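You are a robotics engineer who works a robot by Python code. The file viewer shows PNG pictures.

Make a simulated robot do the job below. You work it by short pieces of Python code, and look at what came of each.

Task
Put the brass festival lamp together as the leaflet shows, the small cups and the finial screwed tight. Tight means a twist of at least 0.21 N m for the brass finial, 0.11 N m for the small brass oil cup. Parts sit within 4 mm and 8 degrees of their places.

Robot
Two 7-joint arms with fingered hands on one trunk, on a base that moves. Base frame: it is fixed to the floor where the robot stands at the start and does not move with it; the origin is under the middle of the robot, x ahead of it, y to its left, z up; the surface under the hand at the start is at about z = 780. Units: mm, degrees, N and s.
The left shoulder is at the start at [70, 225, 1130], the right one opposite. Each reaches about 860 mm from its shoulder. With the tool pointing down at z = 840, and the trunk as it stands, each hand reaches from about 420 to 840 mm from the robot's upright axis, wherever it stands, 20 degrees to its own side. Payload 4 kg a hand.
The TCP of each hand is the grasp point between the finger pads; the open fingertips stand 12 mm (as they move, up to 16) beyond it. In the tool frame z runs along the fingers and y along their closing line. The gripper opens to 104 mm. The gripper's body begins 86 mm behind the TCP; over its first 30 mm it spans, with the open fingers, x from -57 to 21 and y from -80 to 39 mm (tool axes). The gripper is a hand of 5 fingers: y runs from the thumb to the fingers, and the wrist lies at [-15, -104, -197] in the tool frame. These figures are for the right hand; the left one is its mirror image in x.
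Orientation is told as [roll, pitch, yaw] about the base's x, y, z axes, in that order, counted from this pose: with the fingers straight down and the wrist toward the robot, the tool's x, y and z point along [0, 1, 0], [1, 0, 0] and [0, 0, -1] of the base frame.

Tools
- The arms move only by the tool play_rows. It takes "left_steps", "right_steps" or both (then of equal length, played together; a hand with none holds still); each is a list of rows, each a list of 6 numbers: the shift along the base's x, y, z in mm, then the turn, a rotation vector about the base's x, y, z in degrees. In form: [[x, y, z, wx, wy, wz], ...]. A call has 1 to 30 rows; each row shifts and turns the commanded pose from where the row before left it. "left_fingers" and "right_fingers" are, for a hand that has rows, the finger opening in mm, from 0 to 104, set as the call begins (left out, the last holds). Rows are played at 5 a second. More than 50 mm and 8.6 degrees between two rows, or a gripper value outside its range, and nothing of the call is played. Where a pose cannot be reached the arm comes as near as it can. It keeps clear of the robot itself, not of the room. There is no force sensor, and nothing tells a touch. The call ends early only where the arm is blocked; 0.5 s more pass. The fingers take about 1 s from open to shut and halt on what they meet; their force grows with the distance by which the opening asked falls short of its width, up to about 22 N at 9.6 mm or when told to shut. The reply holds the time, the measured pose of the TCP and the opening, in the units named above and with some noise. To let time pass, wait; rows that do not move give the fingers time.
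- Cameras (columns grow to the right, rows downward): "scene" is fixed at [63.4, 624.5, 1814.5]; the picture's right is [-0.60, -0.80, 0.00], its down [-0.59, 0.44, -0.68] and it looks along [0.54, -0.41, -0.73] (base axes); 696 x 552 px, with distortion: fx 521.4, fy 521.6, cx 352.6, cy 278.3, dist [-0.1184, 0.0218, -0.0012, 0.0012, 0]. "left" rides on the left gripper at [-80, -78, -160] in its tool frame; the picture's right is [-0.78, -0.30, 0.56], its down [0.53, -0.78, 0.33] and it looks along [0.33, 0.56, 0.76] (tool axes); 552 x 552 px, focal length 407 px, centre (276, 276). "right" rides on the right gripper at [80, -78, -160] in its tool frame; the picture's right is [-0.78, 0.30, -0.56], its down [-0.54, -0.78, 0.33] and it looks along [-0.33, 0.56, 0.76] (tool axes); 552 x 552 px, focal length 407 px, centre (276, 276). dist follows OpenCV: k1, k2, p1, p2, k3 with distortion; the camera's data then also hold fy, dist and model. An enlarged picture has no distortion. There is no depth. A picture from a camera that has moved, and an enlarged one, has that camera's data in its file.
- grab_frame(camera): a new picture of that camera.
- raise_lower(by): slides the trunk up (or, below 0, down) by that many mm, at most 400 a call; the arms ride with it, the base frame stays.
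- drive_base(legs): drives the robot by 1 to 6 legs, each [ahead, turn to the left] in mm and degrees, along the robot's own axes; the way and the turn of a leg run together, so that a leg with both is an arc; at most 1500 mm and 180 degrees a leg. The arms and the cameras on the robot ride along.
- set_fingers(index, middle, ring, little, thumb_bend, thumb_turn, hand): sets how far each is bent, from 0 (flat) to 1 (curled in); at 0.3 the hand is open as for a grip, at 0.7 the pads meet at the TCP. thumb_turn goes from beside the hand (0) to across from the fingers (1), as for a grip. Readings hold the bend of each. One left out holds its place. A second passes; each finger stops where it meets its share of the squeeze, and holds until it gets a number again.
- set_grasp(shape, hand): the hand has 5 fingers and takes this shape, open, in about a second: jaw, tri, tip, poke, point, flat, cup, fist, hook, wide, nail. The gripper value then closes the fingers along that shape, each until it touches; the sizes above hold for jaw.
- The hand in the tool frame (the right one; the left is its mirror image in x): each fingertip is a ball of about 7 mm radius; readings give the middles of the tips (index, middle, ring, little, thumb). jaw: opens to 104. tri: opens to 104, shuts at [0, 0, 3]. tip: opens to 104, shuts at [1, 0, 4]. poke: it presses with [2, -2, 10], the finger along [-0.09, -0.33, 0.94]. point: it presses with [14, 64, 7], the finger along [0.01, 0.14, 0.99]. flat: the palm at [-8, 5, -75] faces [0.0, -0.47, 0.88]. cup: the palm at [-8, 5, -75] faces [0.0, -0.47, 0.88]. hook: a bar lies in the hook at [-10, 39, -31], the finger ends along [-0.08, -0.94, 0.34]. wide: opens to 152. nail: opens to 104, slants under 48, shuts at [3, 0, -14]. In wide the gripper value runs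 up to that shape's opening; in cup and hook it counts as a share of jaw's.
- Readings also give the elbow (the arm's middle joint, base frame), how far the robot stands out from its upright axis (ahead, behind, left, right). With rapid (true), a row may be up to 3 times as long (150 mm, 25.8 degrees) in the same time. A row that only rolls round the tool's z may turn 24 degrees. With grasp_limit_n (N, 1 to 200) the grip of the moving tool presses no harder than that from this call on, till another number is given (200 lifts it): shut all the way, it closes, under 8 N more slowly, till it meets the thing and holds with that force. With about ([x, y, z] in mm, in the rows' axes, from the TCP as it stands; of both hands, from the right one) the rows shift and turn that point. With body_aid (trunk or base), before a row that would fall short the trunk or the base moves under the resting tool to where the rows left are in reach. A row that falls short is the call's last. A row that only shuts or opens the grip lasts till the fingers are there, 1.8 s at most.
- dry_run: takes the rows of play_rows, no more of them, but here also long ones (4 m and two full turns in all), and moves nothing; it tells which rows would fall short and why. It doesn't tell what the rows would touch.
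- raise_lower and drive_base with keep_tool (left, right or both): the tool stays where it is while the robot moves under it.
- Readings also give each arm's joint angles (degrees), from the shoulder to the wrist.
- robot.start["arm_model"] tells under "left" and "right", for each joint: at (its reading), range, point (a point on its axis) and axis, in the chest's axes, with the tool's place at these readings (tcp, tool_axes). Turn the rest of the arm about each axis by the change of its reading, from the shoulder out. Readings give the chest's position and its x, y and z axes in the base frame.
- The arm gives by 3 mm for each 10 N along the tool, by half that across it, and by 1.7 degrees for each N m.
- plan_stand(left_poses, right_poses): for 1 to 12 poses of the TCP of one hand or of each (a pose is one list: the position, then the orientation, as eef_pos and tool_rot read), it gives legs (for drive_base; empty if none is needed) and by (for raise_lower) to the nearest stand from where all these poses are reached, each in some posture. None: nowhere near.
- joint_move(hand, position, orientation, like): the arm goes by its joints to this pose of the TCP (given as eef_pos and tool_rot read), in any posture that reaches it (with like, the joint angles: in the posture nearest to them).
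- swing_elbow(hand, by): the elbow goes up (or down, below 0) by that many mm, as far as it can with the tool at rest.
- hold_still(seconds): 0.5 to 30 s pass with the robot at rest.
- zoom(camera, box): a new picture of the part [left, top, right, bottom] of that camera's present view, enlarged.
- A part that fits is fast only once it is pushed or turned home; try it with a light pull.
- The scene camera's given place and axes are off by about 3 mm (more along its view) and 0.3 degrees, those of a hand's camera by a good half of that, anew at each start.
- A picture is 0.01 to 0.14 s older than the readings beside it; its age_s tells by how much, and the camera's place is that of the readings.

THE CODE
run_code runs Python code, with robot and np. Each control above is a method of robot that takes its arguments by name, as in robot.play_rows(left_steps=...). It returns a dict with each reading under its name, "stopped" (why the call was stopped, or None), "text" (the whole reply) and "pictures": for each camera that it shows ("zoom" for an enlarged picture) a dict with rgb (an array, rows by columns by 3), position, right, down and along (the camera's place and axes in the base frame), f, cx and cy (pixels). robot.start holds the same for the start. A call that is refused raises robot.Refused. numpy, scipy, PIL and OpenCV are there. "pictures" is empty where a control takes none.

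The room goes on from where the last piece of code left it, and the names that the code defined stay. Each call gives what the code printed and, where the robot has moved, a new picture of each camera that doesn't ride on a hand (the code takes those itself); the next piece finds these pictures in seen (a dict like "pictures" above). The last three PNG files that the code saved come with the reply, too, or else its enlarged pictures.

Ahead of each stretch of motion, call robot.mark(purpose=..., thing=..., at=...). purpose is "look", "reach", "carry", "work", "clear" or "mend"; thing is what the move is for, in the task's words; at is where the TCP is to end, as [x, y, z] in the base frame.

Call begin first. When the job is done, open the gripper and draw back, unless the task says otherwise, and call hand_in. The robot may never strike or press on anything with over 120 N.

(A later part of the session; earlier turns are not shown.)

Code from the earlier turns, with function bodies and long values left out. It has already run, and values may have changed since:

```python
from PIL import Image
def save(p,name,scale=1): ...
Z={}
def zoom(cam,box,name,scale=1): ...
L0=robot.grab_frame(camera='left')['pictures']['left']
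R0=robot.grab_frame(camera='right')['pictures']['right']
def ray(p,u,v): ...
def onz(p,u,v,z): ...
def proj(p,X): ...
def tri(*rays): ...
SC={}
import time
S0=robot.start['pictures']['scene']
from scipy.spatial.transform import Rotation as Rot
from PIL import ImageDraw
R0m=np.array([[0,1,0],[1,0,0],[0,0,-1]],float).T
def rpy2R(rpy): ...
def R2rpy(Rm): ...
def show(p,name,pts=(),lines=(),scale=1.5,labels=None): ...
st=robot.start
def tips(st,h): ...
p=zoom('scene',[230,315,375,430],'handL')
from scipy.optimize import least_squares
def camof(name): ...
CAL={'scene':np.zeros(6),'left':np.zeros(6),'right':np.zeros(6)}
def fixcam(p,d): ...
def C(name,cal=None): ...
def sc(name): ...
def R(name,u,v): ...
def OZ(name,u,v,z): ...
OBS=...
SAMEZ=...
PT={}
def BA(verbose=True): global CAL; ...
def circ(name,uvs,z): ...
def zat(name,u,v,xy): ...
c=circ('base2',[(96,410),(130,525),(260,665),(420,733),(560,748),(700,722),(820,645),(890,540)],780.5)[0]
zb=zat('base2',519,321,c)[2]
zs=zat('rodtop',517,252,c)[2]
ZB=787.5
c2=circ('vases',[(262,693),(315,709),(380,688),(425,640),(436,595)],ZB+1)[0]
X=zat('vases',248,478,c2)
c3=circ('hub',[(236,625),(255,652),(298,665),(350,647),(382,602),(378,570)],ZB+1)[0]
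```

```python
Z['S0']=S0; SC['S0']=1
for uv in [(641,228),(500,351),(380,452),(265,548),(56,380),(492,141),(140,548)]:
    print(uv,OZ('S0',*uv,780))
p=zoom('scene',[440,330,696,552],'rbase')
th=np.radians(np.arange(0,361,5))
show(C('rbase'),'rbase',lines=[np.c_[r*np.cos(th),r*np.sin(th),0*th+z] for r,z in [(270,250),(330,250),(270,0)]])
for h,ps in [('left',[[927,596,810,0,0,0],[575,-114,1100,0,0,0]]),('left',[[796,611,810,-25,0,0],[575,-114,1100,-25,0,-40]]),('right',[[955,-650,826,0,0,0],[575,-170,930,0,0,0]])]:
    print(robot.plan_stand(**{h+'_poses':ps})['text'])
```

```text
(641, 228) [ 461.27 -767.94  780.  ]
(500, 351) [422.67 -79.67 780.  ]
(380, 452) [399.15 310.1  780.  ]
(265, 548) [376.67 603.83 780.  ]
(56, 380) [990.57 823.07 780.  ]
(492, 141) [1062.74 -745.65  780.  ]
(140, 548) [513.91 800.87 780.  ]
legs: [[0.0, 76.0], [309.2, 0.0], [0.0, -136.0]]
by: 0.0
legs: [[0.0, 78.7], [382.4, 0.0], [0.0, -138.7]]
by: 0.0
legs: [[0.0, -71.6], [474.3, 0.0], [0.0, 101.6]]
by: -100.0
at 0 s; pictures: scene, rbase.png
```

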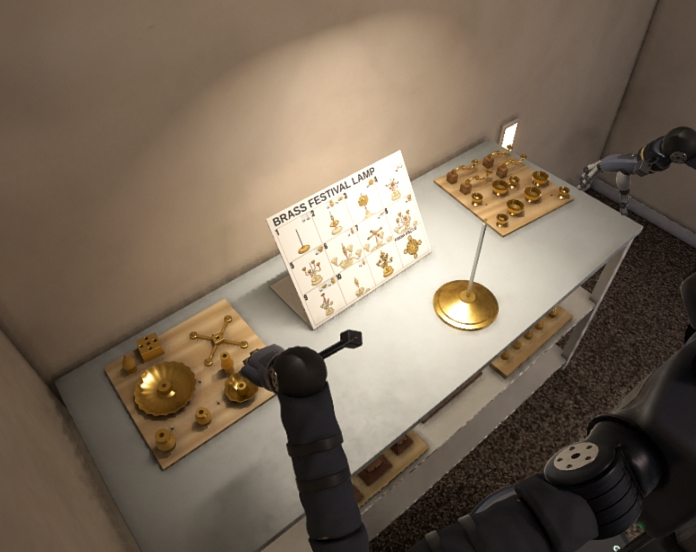

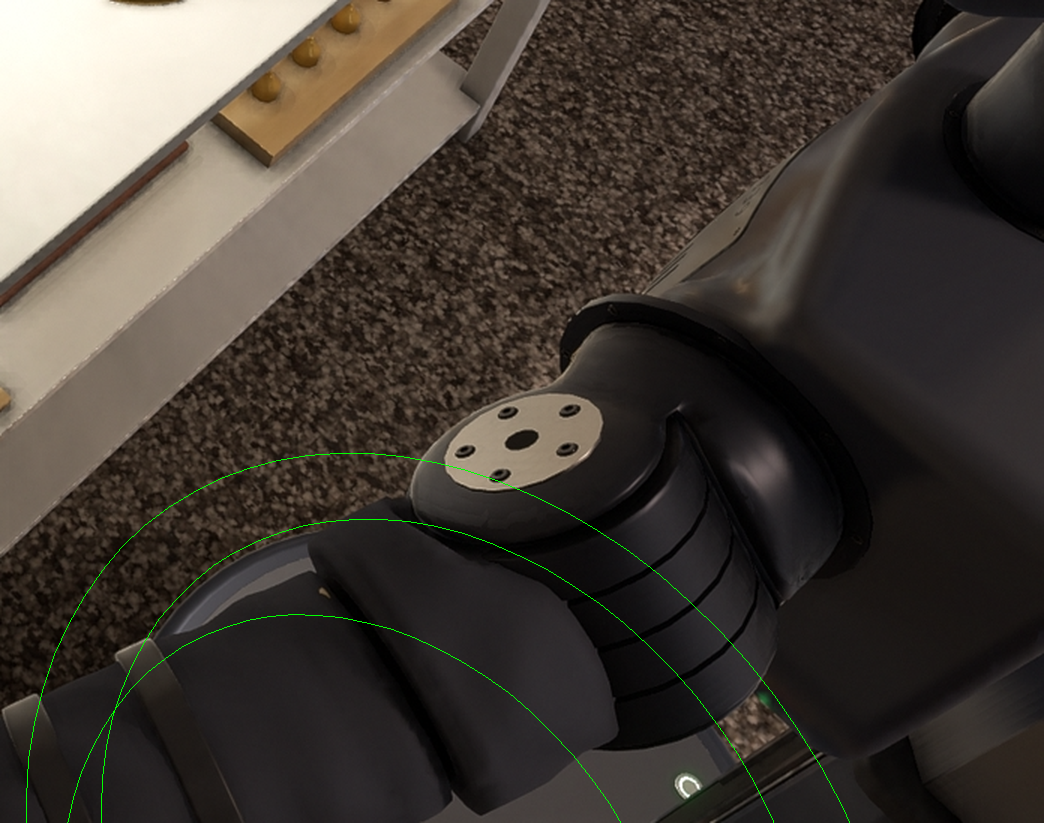

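```python
AM=robot.start['arm_model']
def rv(a,t):
    K=np.array([[0,-a[2],a[1]],[a[2],0,-a[0]],[-a[1],a[0],0]]); return np.eye(3)+np.sin(t)*K+(1-np.cos(t))*K@K
AMn={h:dict(at=np.array(AM[h]['at']),rng=np.array(AM[h]['range']),pt=np.array(AM[h]['point']),ax=np.array(AM[h]['axis'])/np.linalg.norm(AM[h]['axis'],axis=1)[:,None],tcp=np.array(AM[h]['tcp']),Rt=Rot.from_matrix(np.array(AM[h]['tool_axes']).T).as_matrix()) for h in AM}
def fk(h,q):
    m=AMn[h]; Rc=np.eye(3); t=np.zeros(3); P=[];A=[]
    for i in range(7):
        P.append(Rc@m['pt'][i]+t); A.append(Rc@m['ax'][i])
        Ri=rv(m['ax'][i],np.radians(q[i]-m['at'][i])); t=Rc@(m['pt'][i]-Ri@m['pt'][i])+t; Rc=Rc@Ri
    return Rc@m['tcp']+t,Rc@m['Rt'],np.array(P),np.array(A)
def Rz(a): return rv([0,0,1],np.radians(a))
def Rx(a): return rv([1,0,0],np.radians(a))
def Ry(a): return rv([0,1,0],np.radians(a))
def logR(M):
    return Rot.from_matrix(M).as_rotvec()
def ik(h,p,Rm,stand,q0,iters=60,null=0.3):
    x,y,hd,zc=stand; Rb=Rz(hd); pl=Rb.T@(np.array(p)-[x,y,zc]); Rl=Rb.T@Rm
    m=AMn[h]; lo,hi=m['rng'].T; mid=(lo+hi)/2; half=(hi-lo)/2; q=np.array(q0,float)
    for it in range(iters):
        pp,RR,P,A=fk(h,q); e=np.r_[(pl-pp)/300,logR(Rl@RR.T)]
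        J=np.r_[np.cross(A,pp-P).T/300,A.T]
        Ji=J.T@np.linalg.inv(J@J.T+1e-3*np.eye(6)); s=(q-mid)/half
        dq=Ji@e+(np.eye(7)-Ji@J)@(-null*s**5)*(it<iters-8)
        n=np.abs(dq).max(); dq*=min(1,0.35/(n+1e-9)); q=np.clip(q+np.degrees(dq),lo,hi)
    pp,RR,P,A=fk(h,q); err=np.linalg.norm(pl-pp)+np.degrees(np.linalg.norm(logR(Rl@RR.T)))*3
    return q,err,float(np.min(np.minimum(q-lo,hi-q))),Rb@P[3]+[x,y,zc]
def ori(h,yaw=0,tilt=0,pitch=0):
    # tilt>0: hand leans to its little-finger side (rod leaves on the index side); pitch>0: fingers point forward
    s=1 if h=='right' else -1
    return Rz(yaw)@Ry(-pitch)@Rx(s*tilt)@R0m
for h in AM: print(h,ori(h,0,25)@np.array([0,0,-100]), AM[h]['range'])
qL=np.array(AM['left']['at']);qR=np.array(AM['right']['at'])
seeds={'left':[qL,np.array([40,40,0,90,-90,60,-150]),np.array([40,40,0,90,-90,60,150])],'right':[qR,np.array([40,40,0,90,80,-70,20])]}
t0=time.time()
for stand in [(100,300,0,1130),(100,300,-25,1130),(100,330,-40,1130),(100,300,-25,1200)]:
    print(stand)
    for nm,p,o in [('dish',[796,611,810],(0,25)),('dish',[796,611,810],(-20,25,10)),('hub',[927,596,805],(-6,25)),('hub',[927,596,805],(-6,25,20)),('fin',[902,657,815],(0,0)),('fin',[902,657,815],(10,0,20)),('top',[575,-114,1105],(-50,25)),('top',[575,-114,1105],(-96,25)),('top',[575,-114,1105],(-6,25)),('low',[575,-114,840],(-50,25))]:
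        q,e,mg,el=ik('left',p,ori('left',*o),stand,qL); print(' ',nm,o,q.round(),round(e,1),round(mg),el.round())
print(time.time()-t0)
```

```text
left [ 0.   42.26 90.63] [[-66.0, 170.0], [-23.0, 147.0], [-147.0, 147.0], [2.0, 144.0], [-164.0, 164.0], [-115.0, 115.0], [-172.0, 172.0]]
right [  0.   -42.26  90.63] [[-66.0, 170.0], [-23.0, 147.0], [-147.0, 147.0], [2.0, 144.0], [-164.0, 164.0], [-115.0, 115.0], [-172.0, 172.0]]
(100, 300, 0, 1130)
  dish (0, 25) [ 47.  36. -29.  61.  66. -58.   7.] 0.0 57 [382. 711. 957.]
  dish (-20, 25, 10) [ 50.  31. -20.  47.  80. -64. -31.] 0.0 45 [399. 691. 959.]
  hub (-6, 25) [ 75.  13. -33.   2.  75. -54. -29.] 85.2 0 [ 487.  588. 1062.]
  hub (-6, 25, 20) [ 70.  14. -18.   2.  89. -43. -57.] 48.3 0 [ 479.  601. 1040.]
  fin (0, 0) [ 78.  13. -52.   2.  64. -44. -17.] 20.6 0 [ 490.  585. 1075.]
  fin (10, 0, 20) [ 54.  25. -34.  48.  21. -38.  25.] 0.0 46 [426. 656. 968.]
  top (-50, 25) [105. -23. -73.  16. 103. -62.  15.] 289.0 0 [ 454.  378. 1214.]
  top (-96, 25) [ 97. -19. -51.  22.  99. -84. -24.] 294.2 4 [ 473.  403. 1179.]
  top (-6, 25) [113. -23. -86.  42.  77. -67.  88.] 217.0 0 [ 442.  378. 1246.]
  low (-50, 25) [ 71. -23. -83.  20.  87. -43.  10.] 278.8 0 [ 451.  378. 1037.]
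(100, 300, -25, 1130)
  dish (0, 25) [ -4.  56.  20.  81.  73. -58.  10.] 0.0 57 [383. 723. 951.]
  dish (-20, 25, 10) [  4.  52.  24.  69.  87. -66. -26.] 0.0 49 [398. 702. 935.]
  hub (-6, 25) [ 57.  47.  -8.  20.  70. -61. -26.] 0.0 18 [ 541.  607. 1023.]
  hub (-6, 25, 20) [ 31.  45.  12.  45.  79. -49. -33.] 0.0 43 [480. 634. 943.]
  fin (0, 0) [ 37.  59. -18.  55.  54. -57.   5.] 0.0 53 [ 487.  676. 1002.]
  fin (10, 0, 20) [ 14.  59.  -5.  75.  26. -42.  38.] 0.0 69 [432. 703. 966.]
  top (-50, 25) [ 97.   0. -72.  62.  81. -66.  46.] 0.0 23 [ 547.  320. 1175.]
  top (-96, 25) [103. -23. -47.   2.  94. -89. -32.] 28.6 0 [ 459.  224. 1209.]
  top (-6, 25) [107.  -5. -85.  69.  65. -80. 104.] 0.0 18 [ 521.  297. 1225.]
  low (-50, 25) [ 65.   1. -71.  64.  56. -51.  42.] 0.0 24 [527. 334. 998.]
(100, 330, -40, 1130)
  dish (0, 25) [-18.  41.  57.  88.  63. -72.   4.] 0.0 43 [394. 673. 899.]
  dish (-20, 25, 10) [-17.  43.  58.  77.  81. -73. -26.] 0.0 42 [407. 675. 907.]
  hub (-6, 25) [ 15.  60.  23.  44.  75. -62. -14.] 0.0 42 [529. 640. 980.]
  hub (-6, 25, 20) [  5.  46.  45.  58.  74. -54. -29.] 0.0 56 [482. 626. 913.]
  fin (0, 0) [ -5.  61.  31.  67.  50. -62.   5.] 0.0 53 [489. 679. 977.]
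  fin (10, 0, 20) [ -5.  40.  45.  84.  22. -52.  12.] 0.0 60 [436. 632. 886.]
  top (-50, 25) [ 94.  18. -68.  74.  75. -71.  55.] 0.0 41 [ 595.  315. 1158.]
  top (-96, 25) [ 96.   0. -55.  28.  98. -87. -17.] 0.0 23 [ 539.  236. 1175.]
  top (-6, 25) [107.  11. -87.  79.  63. -86. 110.] 0.0 29 [ 566.  288. 1225.]
  low (-50, 25) [ 58.  16. -59.  76.  47. -58.  48.] 0.0 39 [558. 335. 966.]
(100, 300, -25, 1200)
  dish (0, 25) [ -1.  50.  17.  73.  72. -53.   2.] 0.0 62 [381. 701. 993.]
  dish (-20, 25, 10) [  7.  46.  22.  60.  85. -64. -37.] 0.0 51 [403. 675. 981.]
  hub (-6, 25) [ 61.  43.  -9.   2.  74. -54. -41.] 29.6 0 [ 555.  580. 1098.]
  hub (-6, 25, 20) [ 38.  40.  18.  26.  80. -48. -54.] 0.0 24 [ 502.  602. 1017.]
  fin (0, 0) [ 35.  53. -15.  46.  52. -49.  -1.] 0.0 44 [ 489.  652. 1044.]
  fin (10, 0, 20) [ 14.  50.  -3.  66.  21. -34.  35.] 0.0 64 [429. 674. 999.]
  top (-50, 25) [ 88.   2. -72.  67.  74. -63.  48.] 0.0 25 [ 554.  327. 1196.]
  top (-96, 25) [ 96. -23. -50.   2.  94. -85. -36.] 17.9 0 [ 465.  220. 1246.]
  top (-6, 25) [ 96.  -4. -84.  74.  54. -81. 107.] 0.0 19 [ 535.  297. 1238.]
  low (-50, 25) [ 59.  -2. -71.  57.  54. -44.  37.] 0.0 21 [ 506.  329. 1036.]
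1.2966704368591309
at 0 s; pictures: none, as the robot has not moved
```

```python
print('leg foot',OZ('rbase',472,141,0),OZ('shelf',845,293,0))
for uv in [(267,218),(400,151)]:
    print([OZ('S0',*uv,z).round() for z in (1030,1060,1090)])
stand=(95,335,-42,1130)
for nm,p,o in [('travel',[749,419,1165],(0,0)),('travel',[749,419,1165],(0,25)),('dish',[796,611,810],(15,25)),('lv',[672,664,815],(30,25)),('hub',[927,596,805],(-6,25)),('top',[575,-114,1105],(0,25)),('top',[575,-114,1105],(-30,25)),('low',[575,-114,840],(-30,25)),('hublow',[575,-114,915],(0,25))]:
    q,e,mg,el=ik('left',p,ori('left',*o),stand,qL); print(' ',nm,o,q.round(),round(e,1),round(mg),el.round())
ST=dict(robot.start)
def upd(r):
    for k,v in r.items():
        if k not in('pictures','text'): ST[k]=v
    if r.get('stopped'): print('STOPPED',r['stopped'])
    return r
def pose(h): return np.array(ST[h+'_eef_pos'],float),rpy2R(ST[h+'_tool_rot'])
def brief(h):
    print(h,'t',ST['t'],ST[h+'_eef_pos'],ST[h+'_tool_rot'],'w',ST[h+'_width'],'q',ST[h+'_joint angles'],'el',ST[h+'_elbow'])
def mkrows(p0,R0_,wps,v=40,w=7.5,n=None,ease=True,blend=0):
    # wps: list of (pos,R or None); rows of at most v mm and w degrees
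    P=[np.array(p0,float)];Rs=[R0_]
    for p,Rm in wps: P.append(np.array(p,float)); Rs.append(Rs[-1] if Rm is None else Rm)
    rvs=[logR(Rs[i+1]@Rs[i].T) for i in range(len(wps))]
    seg=np.array([max(np.linalg.norm(P[i+1]-P[i])/v,np.degrees(np.linalg.norm(rvs[i]))/w,1e-6) for i in range(len(wps))]); cum=np.r_[0,np.cumsum(seg)]
    T=cum[-1]
    if n is None: n=max(1,int(np.ceil(T+(1.0 if ease and T>1.5 else 0))))
    wts=np.ones(n)
    if ease and n>=3: wts[0]=wts[-1]=0.5
    s=np.r_[0,np.cumsum(wts)]/wts.sum()*T
    def at(x):
        i=min(np.searchsorted(cum,x,side='right')-1,len(seg)-1); f=(x-cum[i])/seg[i]
        return P[i]+f*(P[i+1]-P[i]),Rot.from_rotvec(rvs[i]*f).as_matrix()@Rs[i]
    Q=[at(x) for x in s]; PP=np.array([q[0] for q in Q])
    for _ in range(blend): PP[1:-1]=0.25*PP[:-2]+0.5*PP[1:-1]+0.25*PP[2:]
    return [list(map(float,np.r_[PP[i+1]-PP[i],np.degrees(logR(Q[i+1][1]@Q[i][1].T))])) for i in range(n)]
def play(h,rows,fingers=None,**kw):
    for i in range(0,len(rows),30):
        a={h+'_steps':rows[i:i+30]}
        if fingers is not None and i==0: a[h+'_fingers']=fingers
        r=upd(robot.play_rows(**a,**kw))
        for k in r:
            if 'short' in k or 'block' in k: print(k,r[k])
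        if r.get('stopped'): break
    return r
def dry(h,rows):
    r=robot.dry_run(**{h+'_steps':rows[:30]}); return r['text'].split('\n')[0]
p0,Rm0=pose('left')
rows=mkrows(p0,Rm0,[([430,500,1165],ori('left',42,15))]); print(len(rows),dry('left',rows))
```

```text
leg foot [ 462.49 -751.65    0.  ] [ 464.96 -747.16    0.  ]
[array([ 912.,  241., 1030.]), array([ 880.,  256., 1060.]), array([ 847.,  271., 1090.])]
[array([ 934., -178., 1030.]), array([ 901., -148., 1060.]), array([ 867., -117., 1090.])]
  travel (0, 0) [ 119.   82.  -77.  106.   70. -111.   54.] 0.0 4 [ 556.  658. 1166.]
  travel (0, 25) [ -7.  84.  53. 108.  79. -97.  60.] 0.0 18 [ 526.  694. 1112.]
  dish (15, 25) [-18.  34.  60.  96.  48. -71.  21.] 0.0 44 [379. 651. 876.]
  lv (30, 25) [-26.  15.  76. 118.  43. -77.  27.] 0.0 26 [267. 621. 846.]
  hub (-6, 25) [ 13.  60.  27.  43.  74. -63. -15.] 0.0 41 [530. 636. 980.]
  top (0, 25) [108.  11. -90.  78.  64. -89. 116.] 0.0 26 [ 557.  278. 1233.]
  top (-30, 25) [ 98.  19. -76.  80.  65. -76.  83.] 0.0 39 [ 591.  312. 1181.]
  low (-30, 25) [ 55.  15. -59.  83.  27. -68.  76.] 0.0 38 [547. 327. 955.]
  hublow (0, 25) [ 68.   9. -67.  83.  23. -94. 110.] 0.0 21 [ 549.  275. 1014.]
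7 every row is in reach
at 0 s; pictures: scene
```

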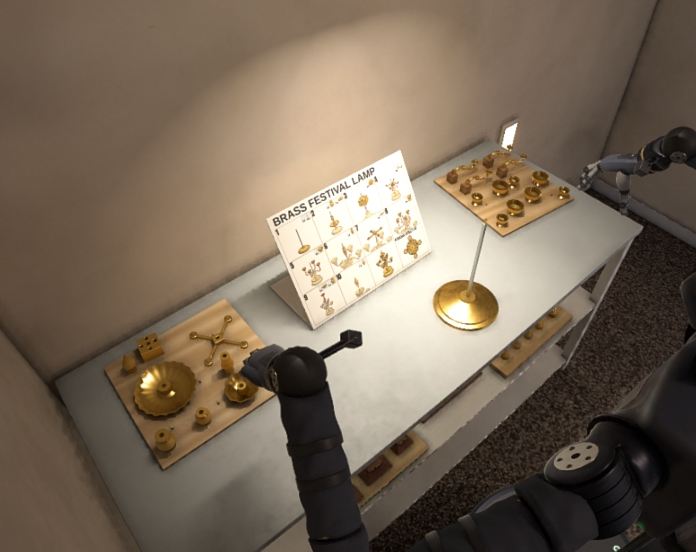

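```python
robot.mark(purpose='reach',thing='large brass dish',at=[796,611,810])
r=upd(robot.set_grasp(shape='tri',hand='left')); print(ST['left_fingertips'],ST['left_bend'])
p0,Rm0=pose('left')
rows=mkrows(p0,Rm0,[([490,470,1175],ori('left',35,15,10))]); print(dry('left',rows))
r=play('left',rows); brief('left'); print(r['text'])
def camtool(h,p):
    P,Rm=pose(h); return Rm.T@(p['position']-P),Rm.T@np.c_[p['right'],p['down'],p['along']]
print(r['pictures'].keys())
L1=robot.grab_frame(camera='left')['pictures']['left']; print(camtool('left',L1))
R1=robot.grab_frame(camera='right')['pictures']['right']; print(R1['position'],camtool('right',R1))
save(L1,'L1.png',1.6)
```

```text
[[-9.2, 57.8, 2.3], [8.1, 59.0, 3.7], [25.0, -6.9, -52.5], [36.8, -8.0, -54.4], [0.3, -58.0, 2.3]] [0.31, 0.3, 0.93, 0.92, 0.3, 0.97]
every row is in reach
left t 2.8 [490.3, 468.7, 1174.0] [-14.7, -10.0, 35.1] w 102.0 q [60.8, 70.9, -10.2, 108.2, 59.5, -104.2, 50.4] el [174.3, 536.3, 1094.8]
t: 2.8
left_eef_pos: [490.3, 468.7, 1174.0]
left_tool_rot: [-14.7, -10.0, 35.1]
left_width: 102.0
left_shape: tri
left_bend: [0.31, 0.3, 0.95, 0.96, 0.3, 0.97]
left_fingertips: [[-9.2, 57.8, 2.3], [8.1, 59.0, 3.7], [24.4, -6.8, -54.5], [36.6, -8.8, -61.5], [0.3, -59.7, 2.2]]
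left_joint angles: [60.8, 70.9, -10.2, 108.2, 59.5, -104.2, 50.4]
left_elbow: [174.3, 536.3, 1094.8]
right_eef_pos: [467.7, -401.5, 1066.0]
right_tool_rot: [-0.1, 0.1, 0.0]
right_width: 103.7
right_shape: jaw
right_bend: [0.3, 0.3, 0.3, 0.3, 0.3, 0.97]
right_fingertips: [[5.6, 57.5, 3.3], [-11.3, 58.7, 3.9], [-27.6, 58.9, 0.7], [-43.3, 57.3, -19.1], [0.7, -59.8, 2.2]]
right_joint angles: [5.1, 106.0, 9.0, 115.8, -87.5, 62.8, -149.1]
right_elbow: [80.1, -540.1, 1226.5]
left joints allow a turn about the tool's z of: [120.0, -30.0]
trunk travel left (down, up): [-625.0, 315.0]
robot x, y, heading: [0.1, -3.0, -0.2]
stands out: [555.0, 270.0, 609.0, 616.0]
chest position: [0.1, 0.4, 1132.0]
chest axes: [[1.0, 0.0, 0.0001], [0.0, 1.0, 0.0002], [-0.0001, -0.0002, 1.0]]
dict_keys([])
(array([ -78.63,  -75.37, -161.18]), array([[-0.78,  0.53,  0.33],
       [-0.3 , -0.78,  0.56],
       [ 0.56,  0.33,  0.76]]))
[ 391.2 -321.2 1226. ] (array([  80.02,  -76.78, -160.01]), array([[-0.78, -0.53, -0.33],
       [ 0.29, -0.78,  0.56],
       [-0.56,  0.33,  0.76]]))
at 3 s; pictures: scene, L1.png
```

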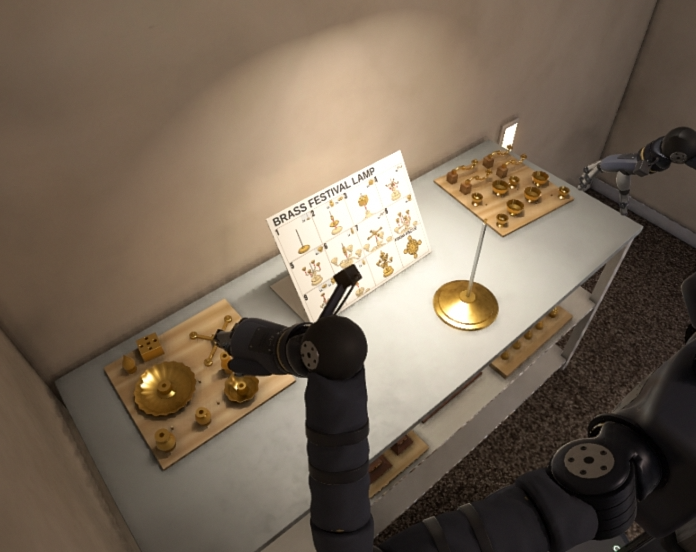

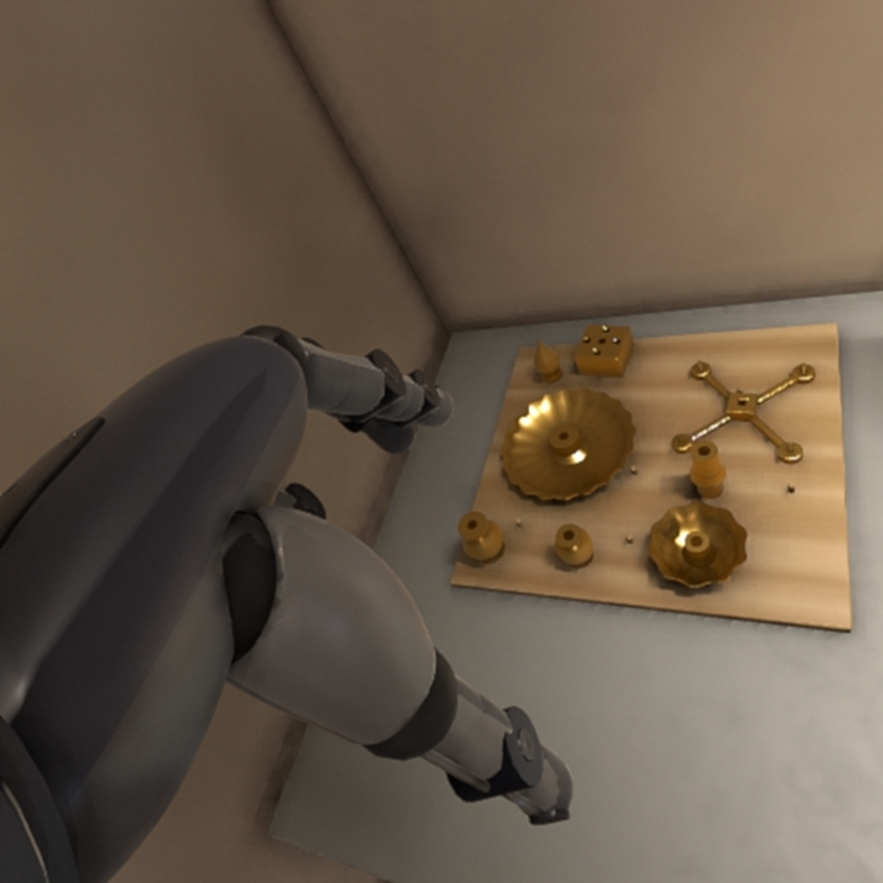

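```python
r=upd(robot.hold_still(seconds=0.5)); brief('left'); brief('right')
L1=robot.grab_frame(camera='left')['pictures']['left']; a,b=camtool('left',L1); print(a,np.round(b*1000))
R1=robot.grab_frame(camera='right')['pictures']['right']; a,b=camtool('right',R1); print(a,np.round(b*1000))
q=ST['left_joint angles']; pp,RR,P,A=fk('left',q); print(pp+ST['chest position'],R2rpy(RR),P+ST['chest position'])
p=zoom('left',[275,195,425,345],'Ld',1.8)
p=zoom('left',[395,205,545,385],'Le',1.8)
Z['L1']=L1;SC['L1']=1.6
for uv in [(449,332),(272,838),(370,545),(883,290)]: print(OZ('L1',*uv,780))
```

```text
left t 3.3 [490.5, 468.7, 1174.0] [-14.7, -10.1, 35.0] w 102.0 q [60.7, 71.0, -10.1, 108.2, 59.5, -104.1, 50.3] el [174.9, 536.8, 1096.3]
right t 3.3 [467.9, -401.6, 1066.2] [-0.1, 0.1, 0.0] w 103.7 q [5.1, 106.0, 9.1, 115.8, -87.4, 62.9, -149.1] el [82.9, -540.3, 1227.9]
[ -78.52  -75.29 -161.28] [[-777.  535.  332.]
 [-297. -776.  556.]
 [ 555.  334.  762.]]
[  80.22  -76.78 -160.11] [[-777. -534. -333.]
 [ 295. -776.  557.]
 [-556.  334.  761.]]
[ 490.84  470.27 1175.49] [-14.78 -10.05  35.04] [[  70.2   155.5  1132.1 ]
 [  70.2   225.5  1132.1 ]
 [  98.25  319.13 1116.25]
 [ 176.38  536.32 1095.08]
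 [ 235.95  519.32 1175.11]
 [ 342.61  445.66 1341.32]
 [ 381.79  459.44 1305.3 ]]
[997.6  830.06 780.  ]
[379.72 784.11 780.  ]
[667.17 811.38 780.  ]
[1024.08  330.91  780.  ]
at 3 s; pictures: scene, Ld.png, Le.png
```

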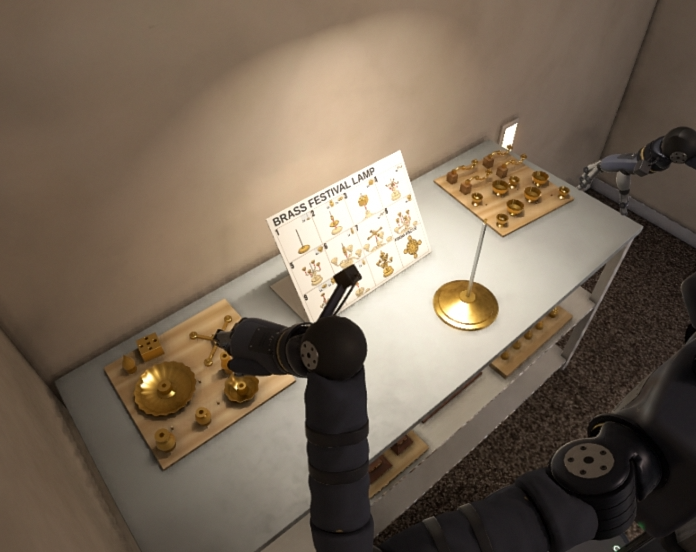

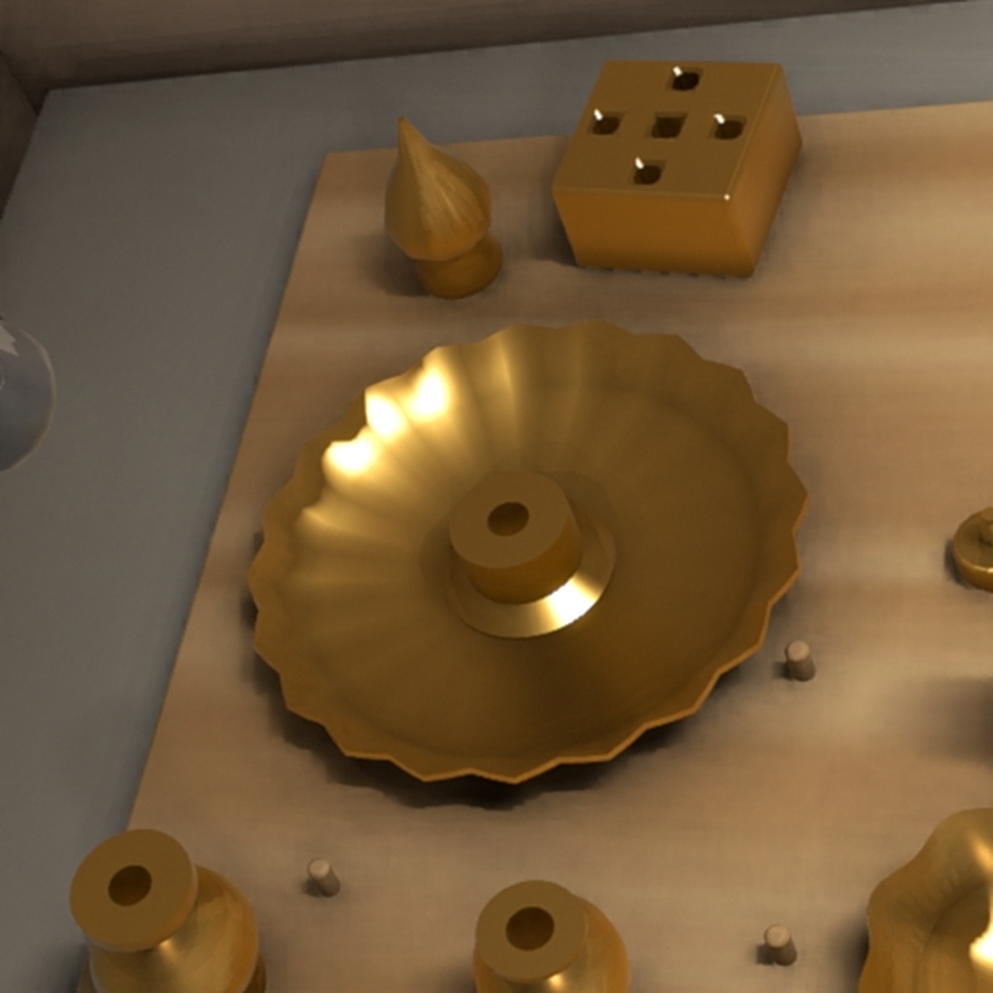

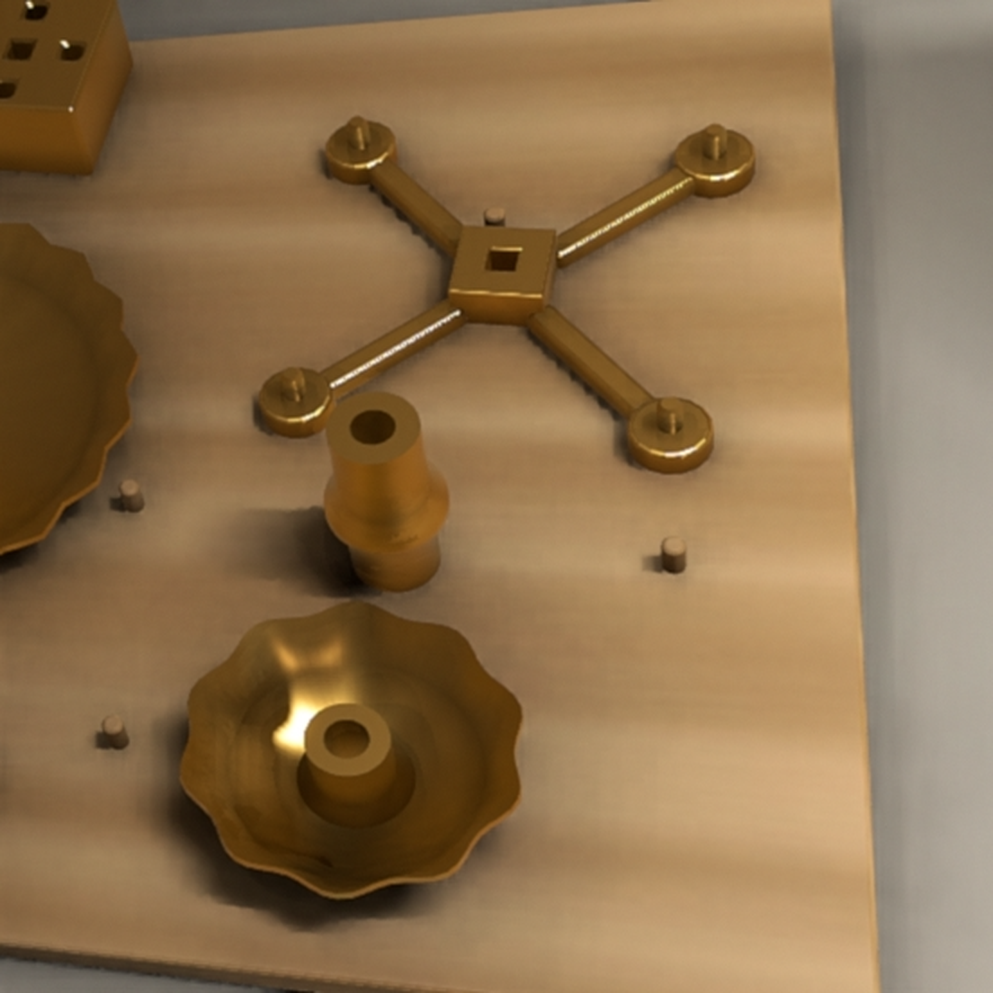

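```python
def add(n,*obs): OBS.setdefault(n,[]).extend(obs)
add('hub',('Ld',667,126)); add('svase',('Ld',530,928)); add('pegL1',('Le',112,724)); add('pegL2',('Ld',319,869))
add('dish',('dish',520,383),('Ld',508,519)); add('lvase',('vases',248,478),('Ld',130,885)); add('fintip',('hub',200,411),('Ld',403,119))
add('crosshole',('Le',504,259)); add('stud1',('Le',714,130)); add('stud2',('Le',357,122)); add('stud3',('Le',667,405)); add('stud4',('Le',294,374))
add('sleeve',('Le',373,426)); add('topdish',('Le',348,740)); add('pegL3',('Le',495,214))
BA()
robot.mark(purpose='reach',thing='large brass dish',at=[749,419,1175])
r=upd(robot.swing_elbow(hand='left',by=100)); brief('left')
```

```text
{'scene': array([-2.2 ,  0.82, -6.65, -0.18, -0.46,  0.17]), 'left': array([-1.91, -1.5 ,  2.07,  0.05, -0.29,  0.06]), 'right': array([-0.42,  0.04, -2.28,  0.  , -0.  , -0.21])} 
sd [2.19 2.   1.91 0.09 0.1  0.09 1.18 1.05 1.77 0.09 0.11 0.09 1.43 1.33 2.03 0.12 0.13 0.13] cost 28.002662576433174
crosshole [859.45 452.37 797.68] [0.07, 0.08, 0.16]
stud1 [902.93 402.46 800.79] [0.12, 0.22, 0.38]
stud2 [909.04 496.63 800.81] [0.09, 0.03, 0.14]
stud3 [808.77 408.63 800.81] [0.12, 0.26, 0.73]
stud4 [815.05 502.47 800.79] [0.16, 0.18, 0.54]
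sleeve [767.88 471.35 844.26] [0.1, 0.01, 0.12]
topdish [698.86 472.84 808.31] [0.12, 0.14, 0.35]
svase [682.28 577.53 825.04] [0.18, 0.07, 0.21]
pegL1 [703.8  534.01 792.78] [0.32, 0.3, 0.12]
pegL2 [708.2  645.41 792.71] [0.25, 0.78, 0.16]
pegL3 [879.66 456.99 792.73] [0.13, 0.32, 0.38]
hub [931.29 600.73 814.82] [0.12, 0.42, 0.13]
cornL [969.74 376.42 785.71] [1.01, 0.47]
A1peg [ 966.59 -541.57  837.87] [0.16, 0.35]
A2peg [ 901.1  -536.82  837.91] [0.54, 0.77]
A1ball [ 968.83 -490.41  825.66] [0.2, 0.3]
A2ball [ 903.56 -486.23  825.68] [0.24, 0.39]
A1cube [ 971.59 -449.82  831.34] [0.28, 0.56]
A2cube [ 906.43 -445.89  831.38] [0.17, 0.21]
A3cube [ 960.66 -609.44  831.37] [0.05, 0.08]
pegR1 [ 820.47 -447.97  792.68] [0.32, 0.34]
cornR [ 694.47 -386.27  785.73] [0.05, 0.03]
cornR2 [1013.19 -405.62  785.75] [2.26, 0.8]
leafL [748.42 245.23 778.86] [0.2, 0.59]
leafR [ 774.11 -174.59  778.87] [0.2, 0.7]
dish [803.59 616.32 808.39] [0.01, 0.01]
lvase [676.76 669.81 834.75] [0.09, 0.13]
fintip [909.71 661.94 844.03] [0.12, 0.19]
left t 6.3 [490.3, 468.8, 1174.3] [-14.8, -10.0, 34.9] w 102.0 q [156.6, 83.5, -121.2, 108.1, 75.0, -83.9, 58.6] el [100.8, 551.4, 1177.8]
at 6 s; pictures: scene
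```

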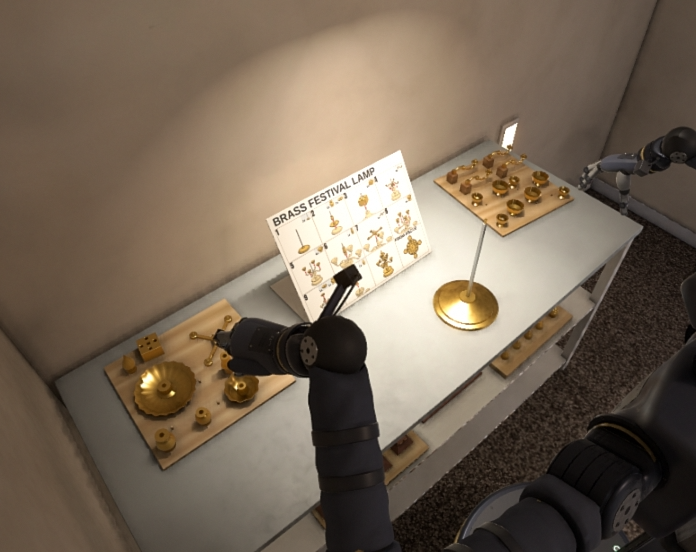

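```python
r=upd(robot.drive_base(legs=[[0,-105],[-345,0],[0,63]])); print(r['text'])
L1=robot.grab_frame(camera='left')['pictures']['left']; a,b=camtool('left',L1); print(a,np.round(b*1000))
R1=robot.grab_frame(camera='right')['pictures']['right']; a,b=camtool('right',R1); print(a,np.round(b*1000))
save(L1,'L1.png',1.6)
```

```text
STOPPED stopped in leg 2: the robot was blocked (the scanner: something stands in an arm's way); the commanded pose is now the measured one
t: 13.5
left_eef_pos: [303.8, -591.5, 1174.4]
left_tool_rot: [-14.7, -10.1, -72.9]
left_width: 102.0
left_shape: tri
left_bend: [0.31, 0.3, 0.95, 0.96, 0.3, 0.97]
left_fingertips: [[-9.2, 57.8, 2.3], [8.1, 59.0, 3.7], [24.4, -6.8, -54.5], [36.6, -8.8, -61.5], [0.3, -59.7, 2.2]]
left_joint angles: [156.3, 83.6, -120.9, 108.1, 74.9, -84.0, 58.6]
left_elbow: [499.2, -245.8, 1176.1]
right_eef_pos: [-519.1, -302.0, 1066.4]
right_tool_rot: [0.0, -0.2, -107.8]
right_width: 103.7
right_shape: jaw
right_bend: [0.3, 0.3, 0.3, 0.3, 0.3, 0.97]
right_fingertips: [[5.6, 57.5, 3.3], [-11.3, 58.7, 3.9], [-27.6, 58.9, 0.7], [-43.3, 57.3, -19.1], [0.7, -59.8, 2.2]]
right_joint angles: [5.3, 106.2, 9.0, 115.7, -87.2, 62.9, -149.2]
right_elbow: [-530.9, 109.0, 1228.9]
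trunk travel left (down, up): [-625.0, 315.0]
robot x, y, heading: [6.1, 23.9, -108.0]
stands out: [555.0, 270.0, 617.0, 616.0]
chest position: [6.9, 19.5, 1130.0]
chest axes: [[-0.3065, -0.9519, -0.0001], [0.9519, -0.3065, 0.0], [0.0, -0.0001, 1.0]]
stopped in leg 2: the robot was blocked (the scanner: something stands in an arm's way); the commanded pose is now the measured one
[ -80.18  -79.55 -161.95] [[-777.  535.  333.]
 [-296. -777.  555.]
 [ 556.  333.  762.]]
[  81.46  -78.42 -160.27] [[-776. -535. -334.]
 [ 298. -778.  553.]
 [-555.  330.  764.]]
at 13 s; pictures: scene, L1.png
```

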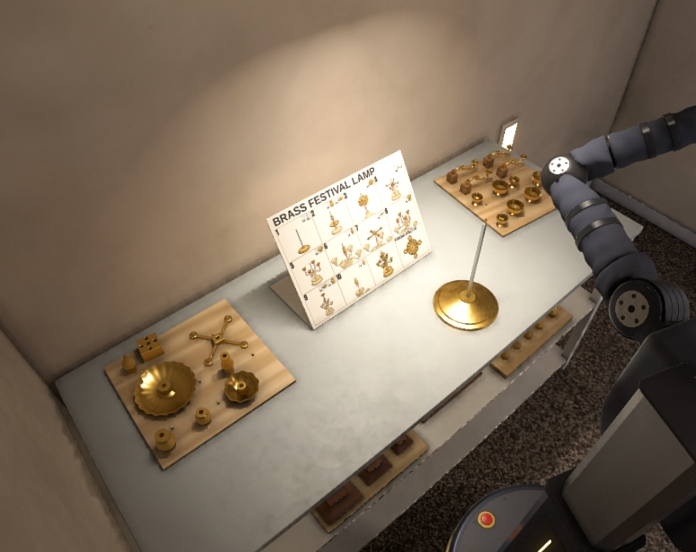

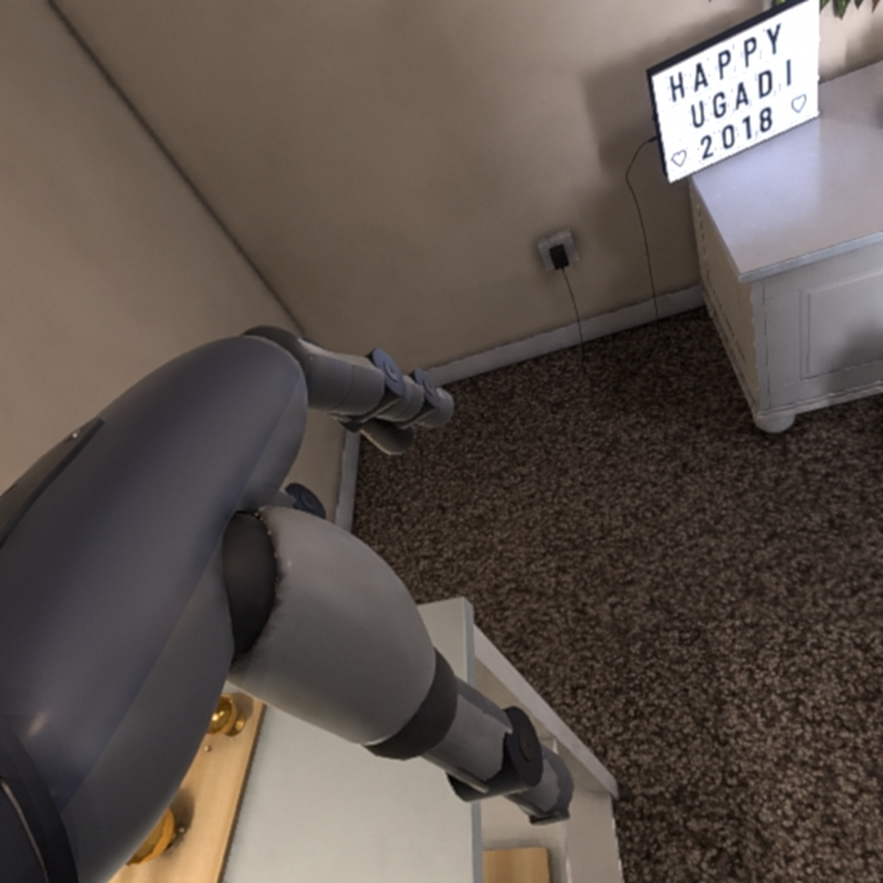

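```python
CT={'left':[(rpy2R([-0.2,0,0]),L0['position']-np.array([508.85,447.0,1029.0])),(rpy2R([-14.7,-10.05,35.0]),rpy2R([-14.7,-10.05,35.0])@np.array([-78.55,-75.33,-161.23])),(pose('left')[1],L1['position']-pose('left')[0])]}
A=np.vstack([np.c_[Rm,np.eye(3)] for Rm,m in CT['left']]); b=np.concatenate([m for Rm,m in CT['left']])
x=np.linalg.lstsq(A,b,rcond=None)[0]; print(x,A@x-b)
p=zoom('scene',[465,212,505,252],'rodtop2',1.0)
print(np.abs(p['rgb'].astype(int)-Z['rodtop']['rgb']).mean())
save(R1,'R1.png',1.3)
p=zoom('scene',[205,345,305,420],'topdish',1.5)
```

```text
[ -80.98  -77.06 -160.82   -0.14    2.81   -0.26] [ 0.55  0.19  1.04 -0.16 -0.2  -0.34 -0.39  0.01 -0.7 ]
2.2201049975922786
at 13 s; pictures: rodtop2.png, R1.png, topdish.png
```

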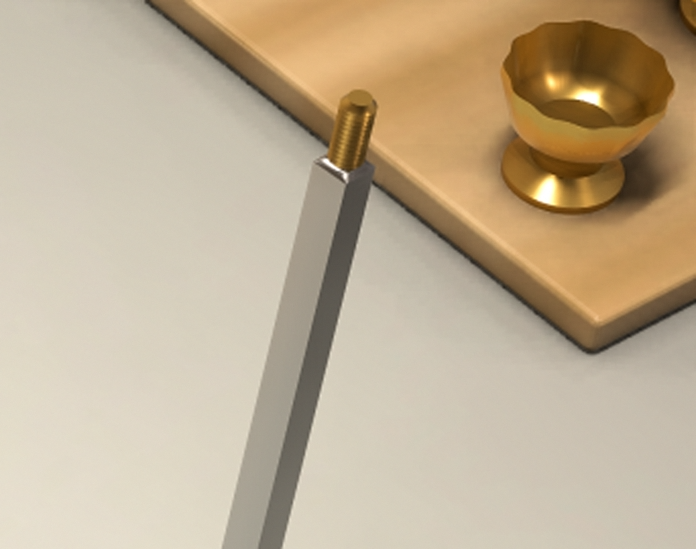

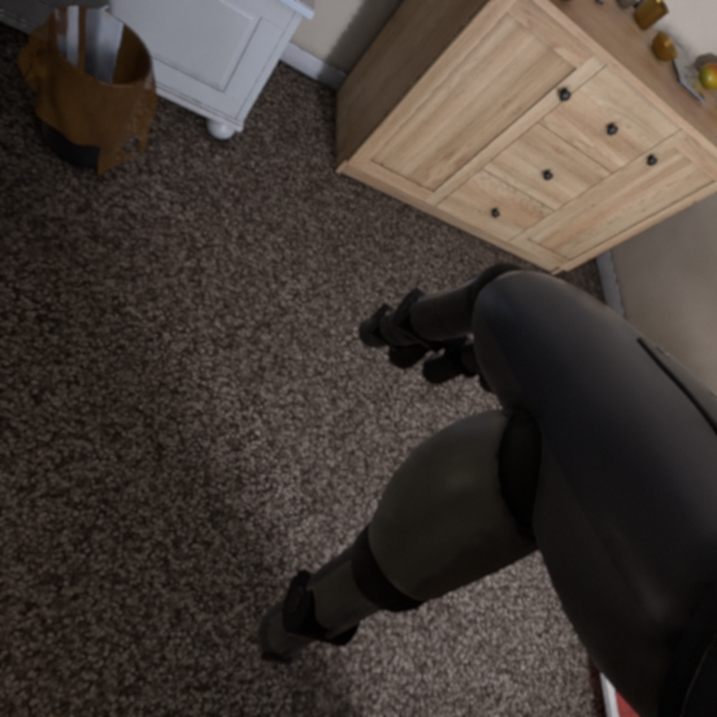

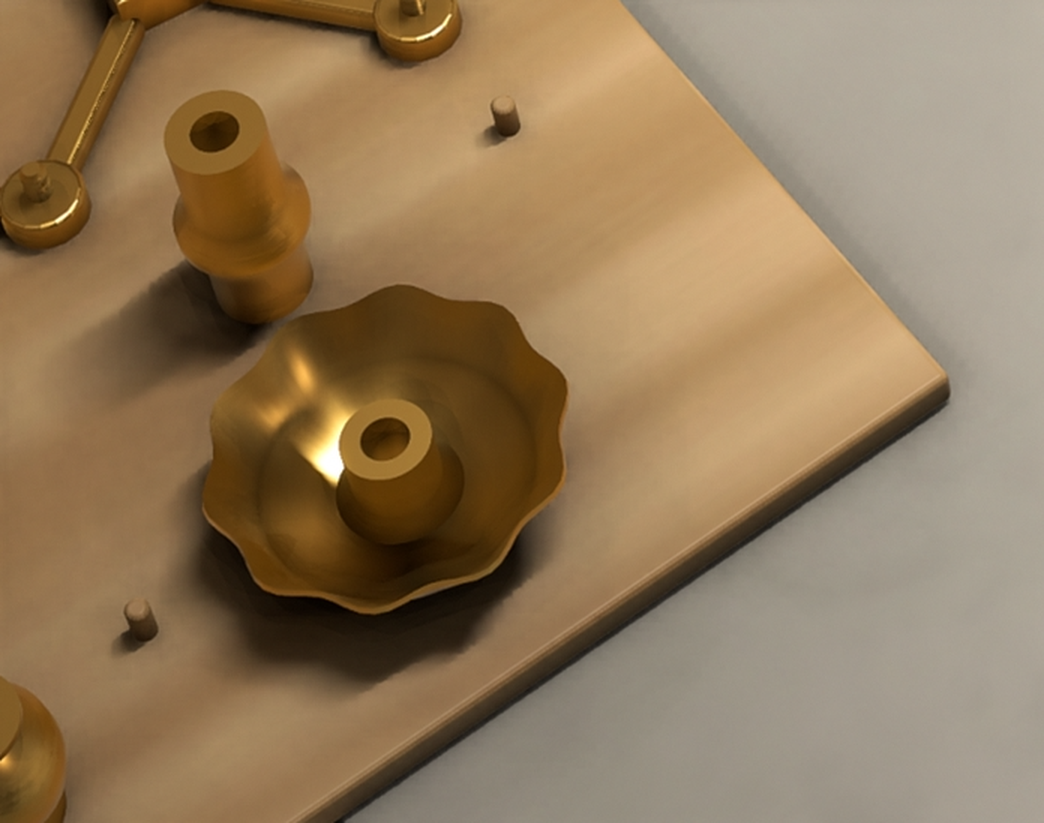

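```python
Z['R1']=R1;SC['R1']=1.3
for z in (0,400,800): print(z,OZ('R1',600,670,z),OZ('R1',630,716,z),OZ('R1',340,172,z),OZ('R1',556,275,z),OZ('R1',612,315,z))
p=zoom('right',[400,400,552,552],'Rred',1.3)
print(Z['L1']['position']-[0.1,0.5,1132], Rz(107.85)@(L1['position']-[6.9,19.5,1130]))
print(R0['position']-[0,0.5,1130], Rz(107.85)@(R1['position']-[6.9,19.5,1130]))
Z['L2']=L1; SC['L2']=1.6
print(OZ('L2',470,600,780),OZ('L2',450,383,0),OZ('L2',770,430,0),OZ('L2',700,308,0))
```

```text
0 [-2213.67  -105.9      0.  ] [-2345.77    27.95     0.  ] [-1082.73 -1625.07     0.  ] [-2260.34 -1690.51     0.  ] [-2680.05 -1629.39     0.  ]
400 [-1628.04  -153.06   400.  ] [-1717.11   -62.81   400.  ] [ -865.52 -1177.35   400.  ] [-1659.51 -1221.47   400.  ] [-1942.5  -1180.26   400.  ]
800 [-1042.42  -200.22   800.  ] [-1088.45  -153.58   800.  ] [-648.31 -729.62  800.  ] [-1058.68  -752.43   800.  ] [-1204.94  -731.13   800.  ]
[424.5 379.3 202. ] [421.83 377.37 204.7 ]
[ 391.3 -321.5   96.3] [ 388.2  -320.75   96.4 ]
[ 457.9  -777.65  780.  ] [  844.53 -1900.97     0.  ] [   35.31 -1481.01     0.  ] [   99.28 -1936.13     0.  ]
at 13 s; pictures: Rred.png
```

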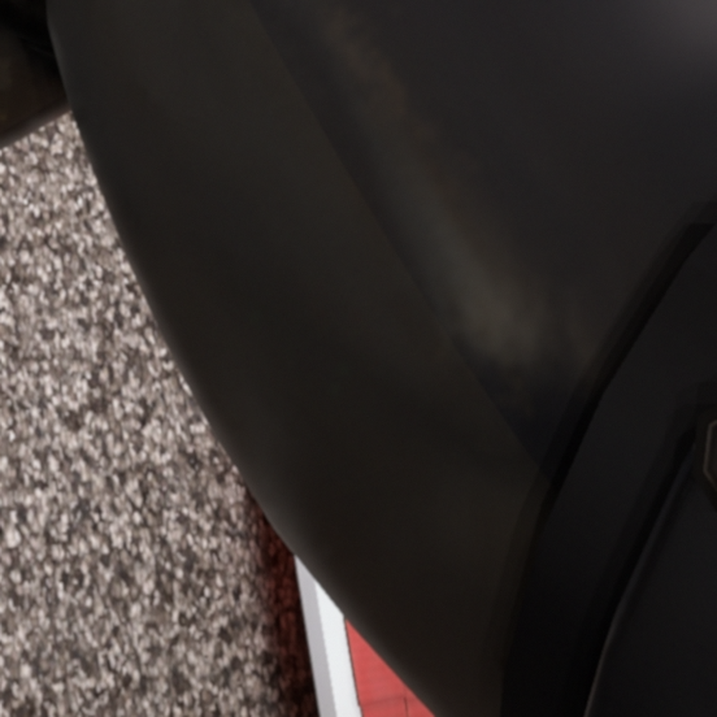

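```python
robot.mark(purpose='mend',thing='large brass dish',at=[749,419,1275])
r=upd(robot.raise_lower(by=100))
robot.mark(purpose='reach',thing='large brass dish',at=[749,419,1275])
r=upd(robot.drive_base(legs=[[-320,4],[0,60]])); print(r['text'])
L1=robot.grab_frame(camera='left')['pictures']['left']; a,b=camtool('left',L1); print(a,np.round(b*1000))
R1=robot.grab_frame(camera='right')['pictures']['right']; a,b=camtool('right',R1); print(a,np.round(b*1000))
save(L1,'L1.png',1.6)
```

```text
STOPPED stopped in leg 1: the robot was blocked (the scanner: something stands in an arm's way); the commanded pose is now the measured one
t: 16.9
left_eef_pos: [303.3, -589.8, 1274.2]
left_tool_rot: [-14.7, -10.1, -72.9]
left_width: 102.0
left_shape: tri
left_bend: [0.31, 0.3, 0.95, 0.96, 0.3, 0.97]
left_fingertips: [[-9.2, 57.8, 2.3], [8.1, 59.0, 3.7], [24.4, -6.8, -54.5], [36.6, -8.8, -61.5], [0.3, -59.7, 2.2]]
left_joint angles: [156.4, 83.6, -121.2, 108.2, 74.9, -83.9, 58.7]
left_elbow: [501.4, -245.5, 1276.0]
right_eef_pos: [-517.9, -301.6, 1165.5]
right_tool_rot: [0.0, -0.2, -107.8]
right_width: 103.7
right_shape: jaw
right_bend: [0.3, 0.3, 0.3, 0.3, 0.3, 0.97]
right_fingertips: [[5.6, 57.5, 3.3], [-11.3, 58.7, 3.9], [-27.6, 58.9, 0.7], [-43.3, 57.3, -19.1], [0.7, -59.8, 2.2]]
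right_joint angles: [5.5, 106.0, 8.8, 115.9, -87.3, 63.0, -149.1]
right_elbow: [-533.6, 110.3, 1327.0]
trunk travel left (down, up): [-726.0, 214.0]
robot x, y, heading: [6.1, 24.0, -108.0]
stands out: [555.0, 270.0, 617.0, 616.0]
chest position: [6.7, 20.2, 1230.7]
chest axes: [[-0.3066, -0.9519, -0.0001], [0.9519, -0.3066, 0.0], [0.0, -0.0001, 1.0]]
stopped in leg 1: the robot was blocked (the scanner: something stands in an arm's way); the commanded pose is now the measured one
[ -80.23  -77.68 -160.96] [[-778.  534.  333.]
 [-296. -777.  555.]
 [ 555.  333.  762.]]
[  80.23  -76.67 -159.47] [[-776. -535. -335.]
 [ 298. -779.  552.]
 [-556.  328.  764.]]
at 17 s; pictures: scene, L1.png
```

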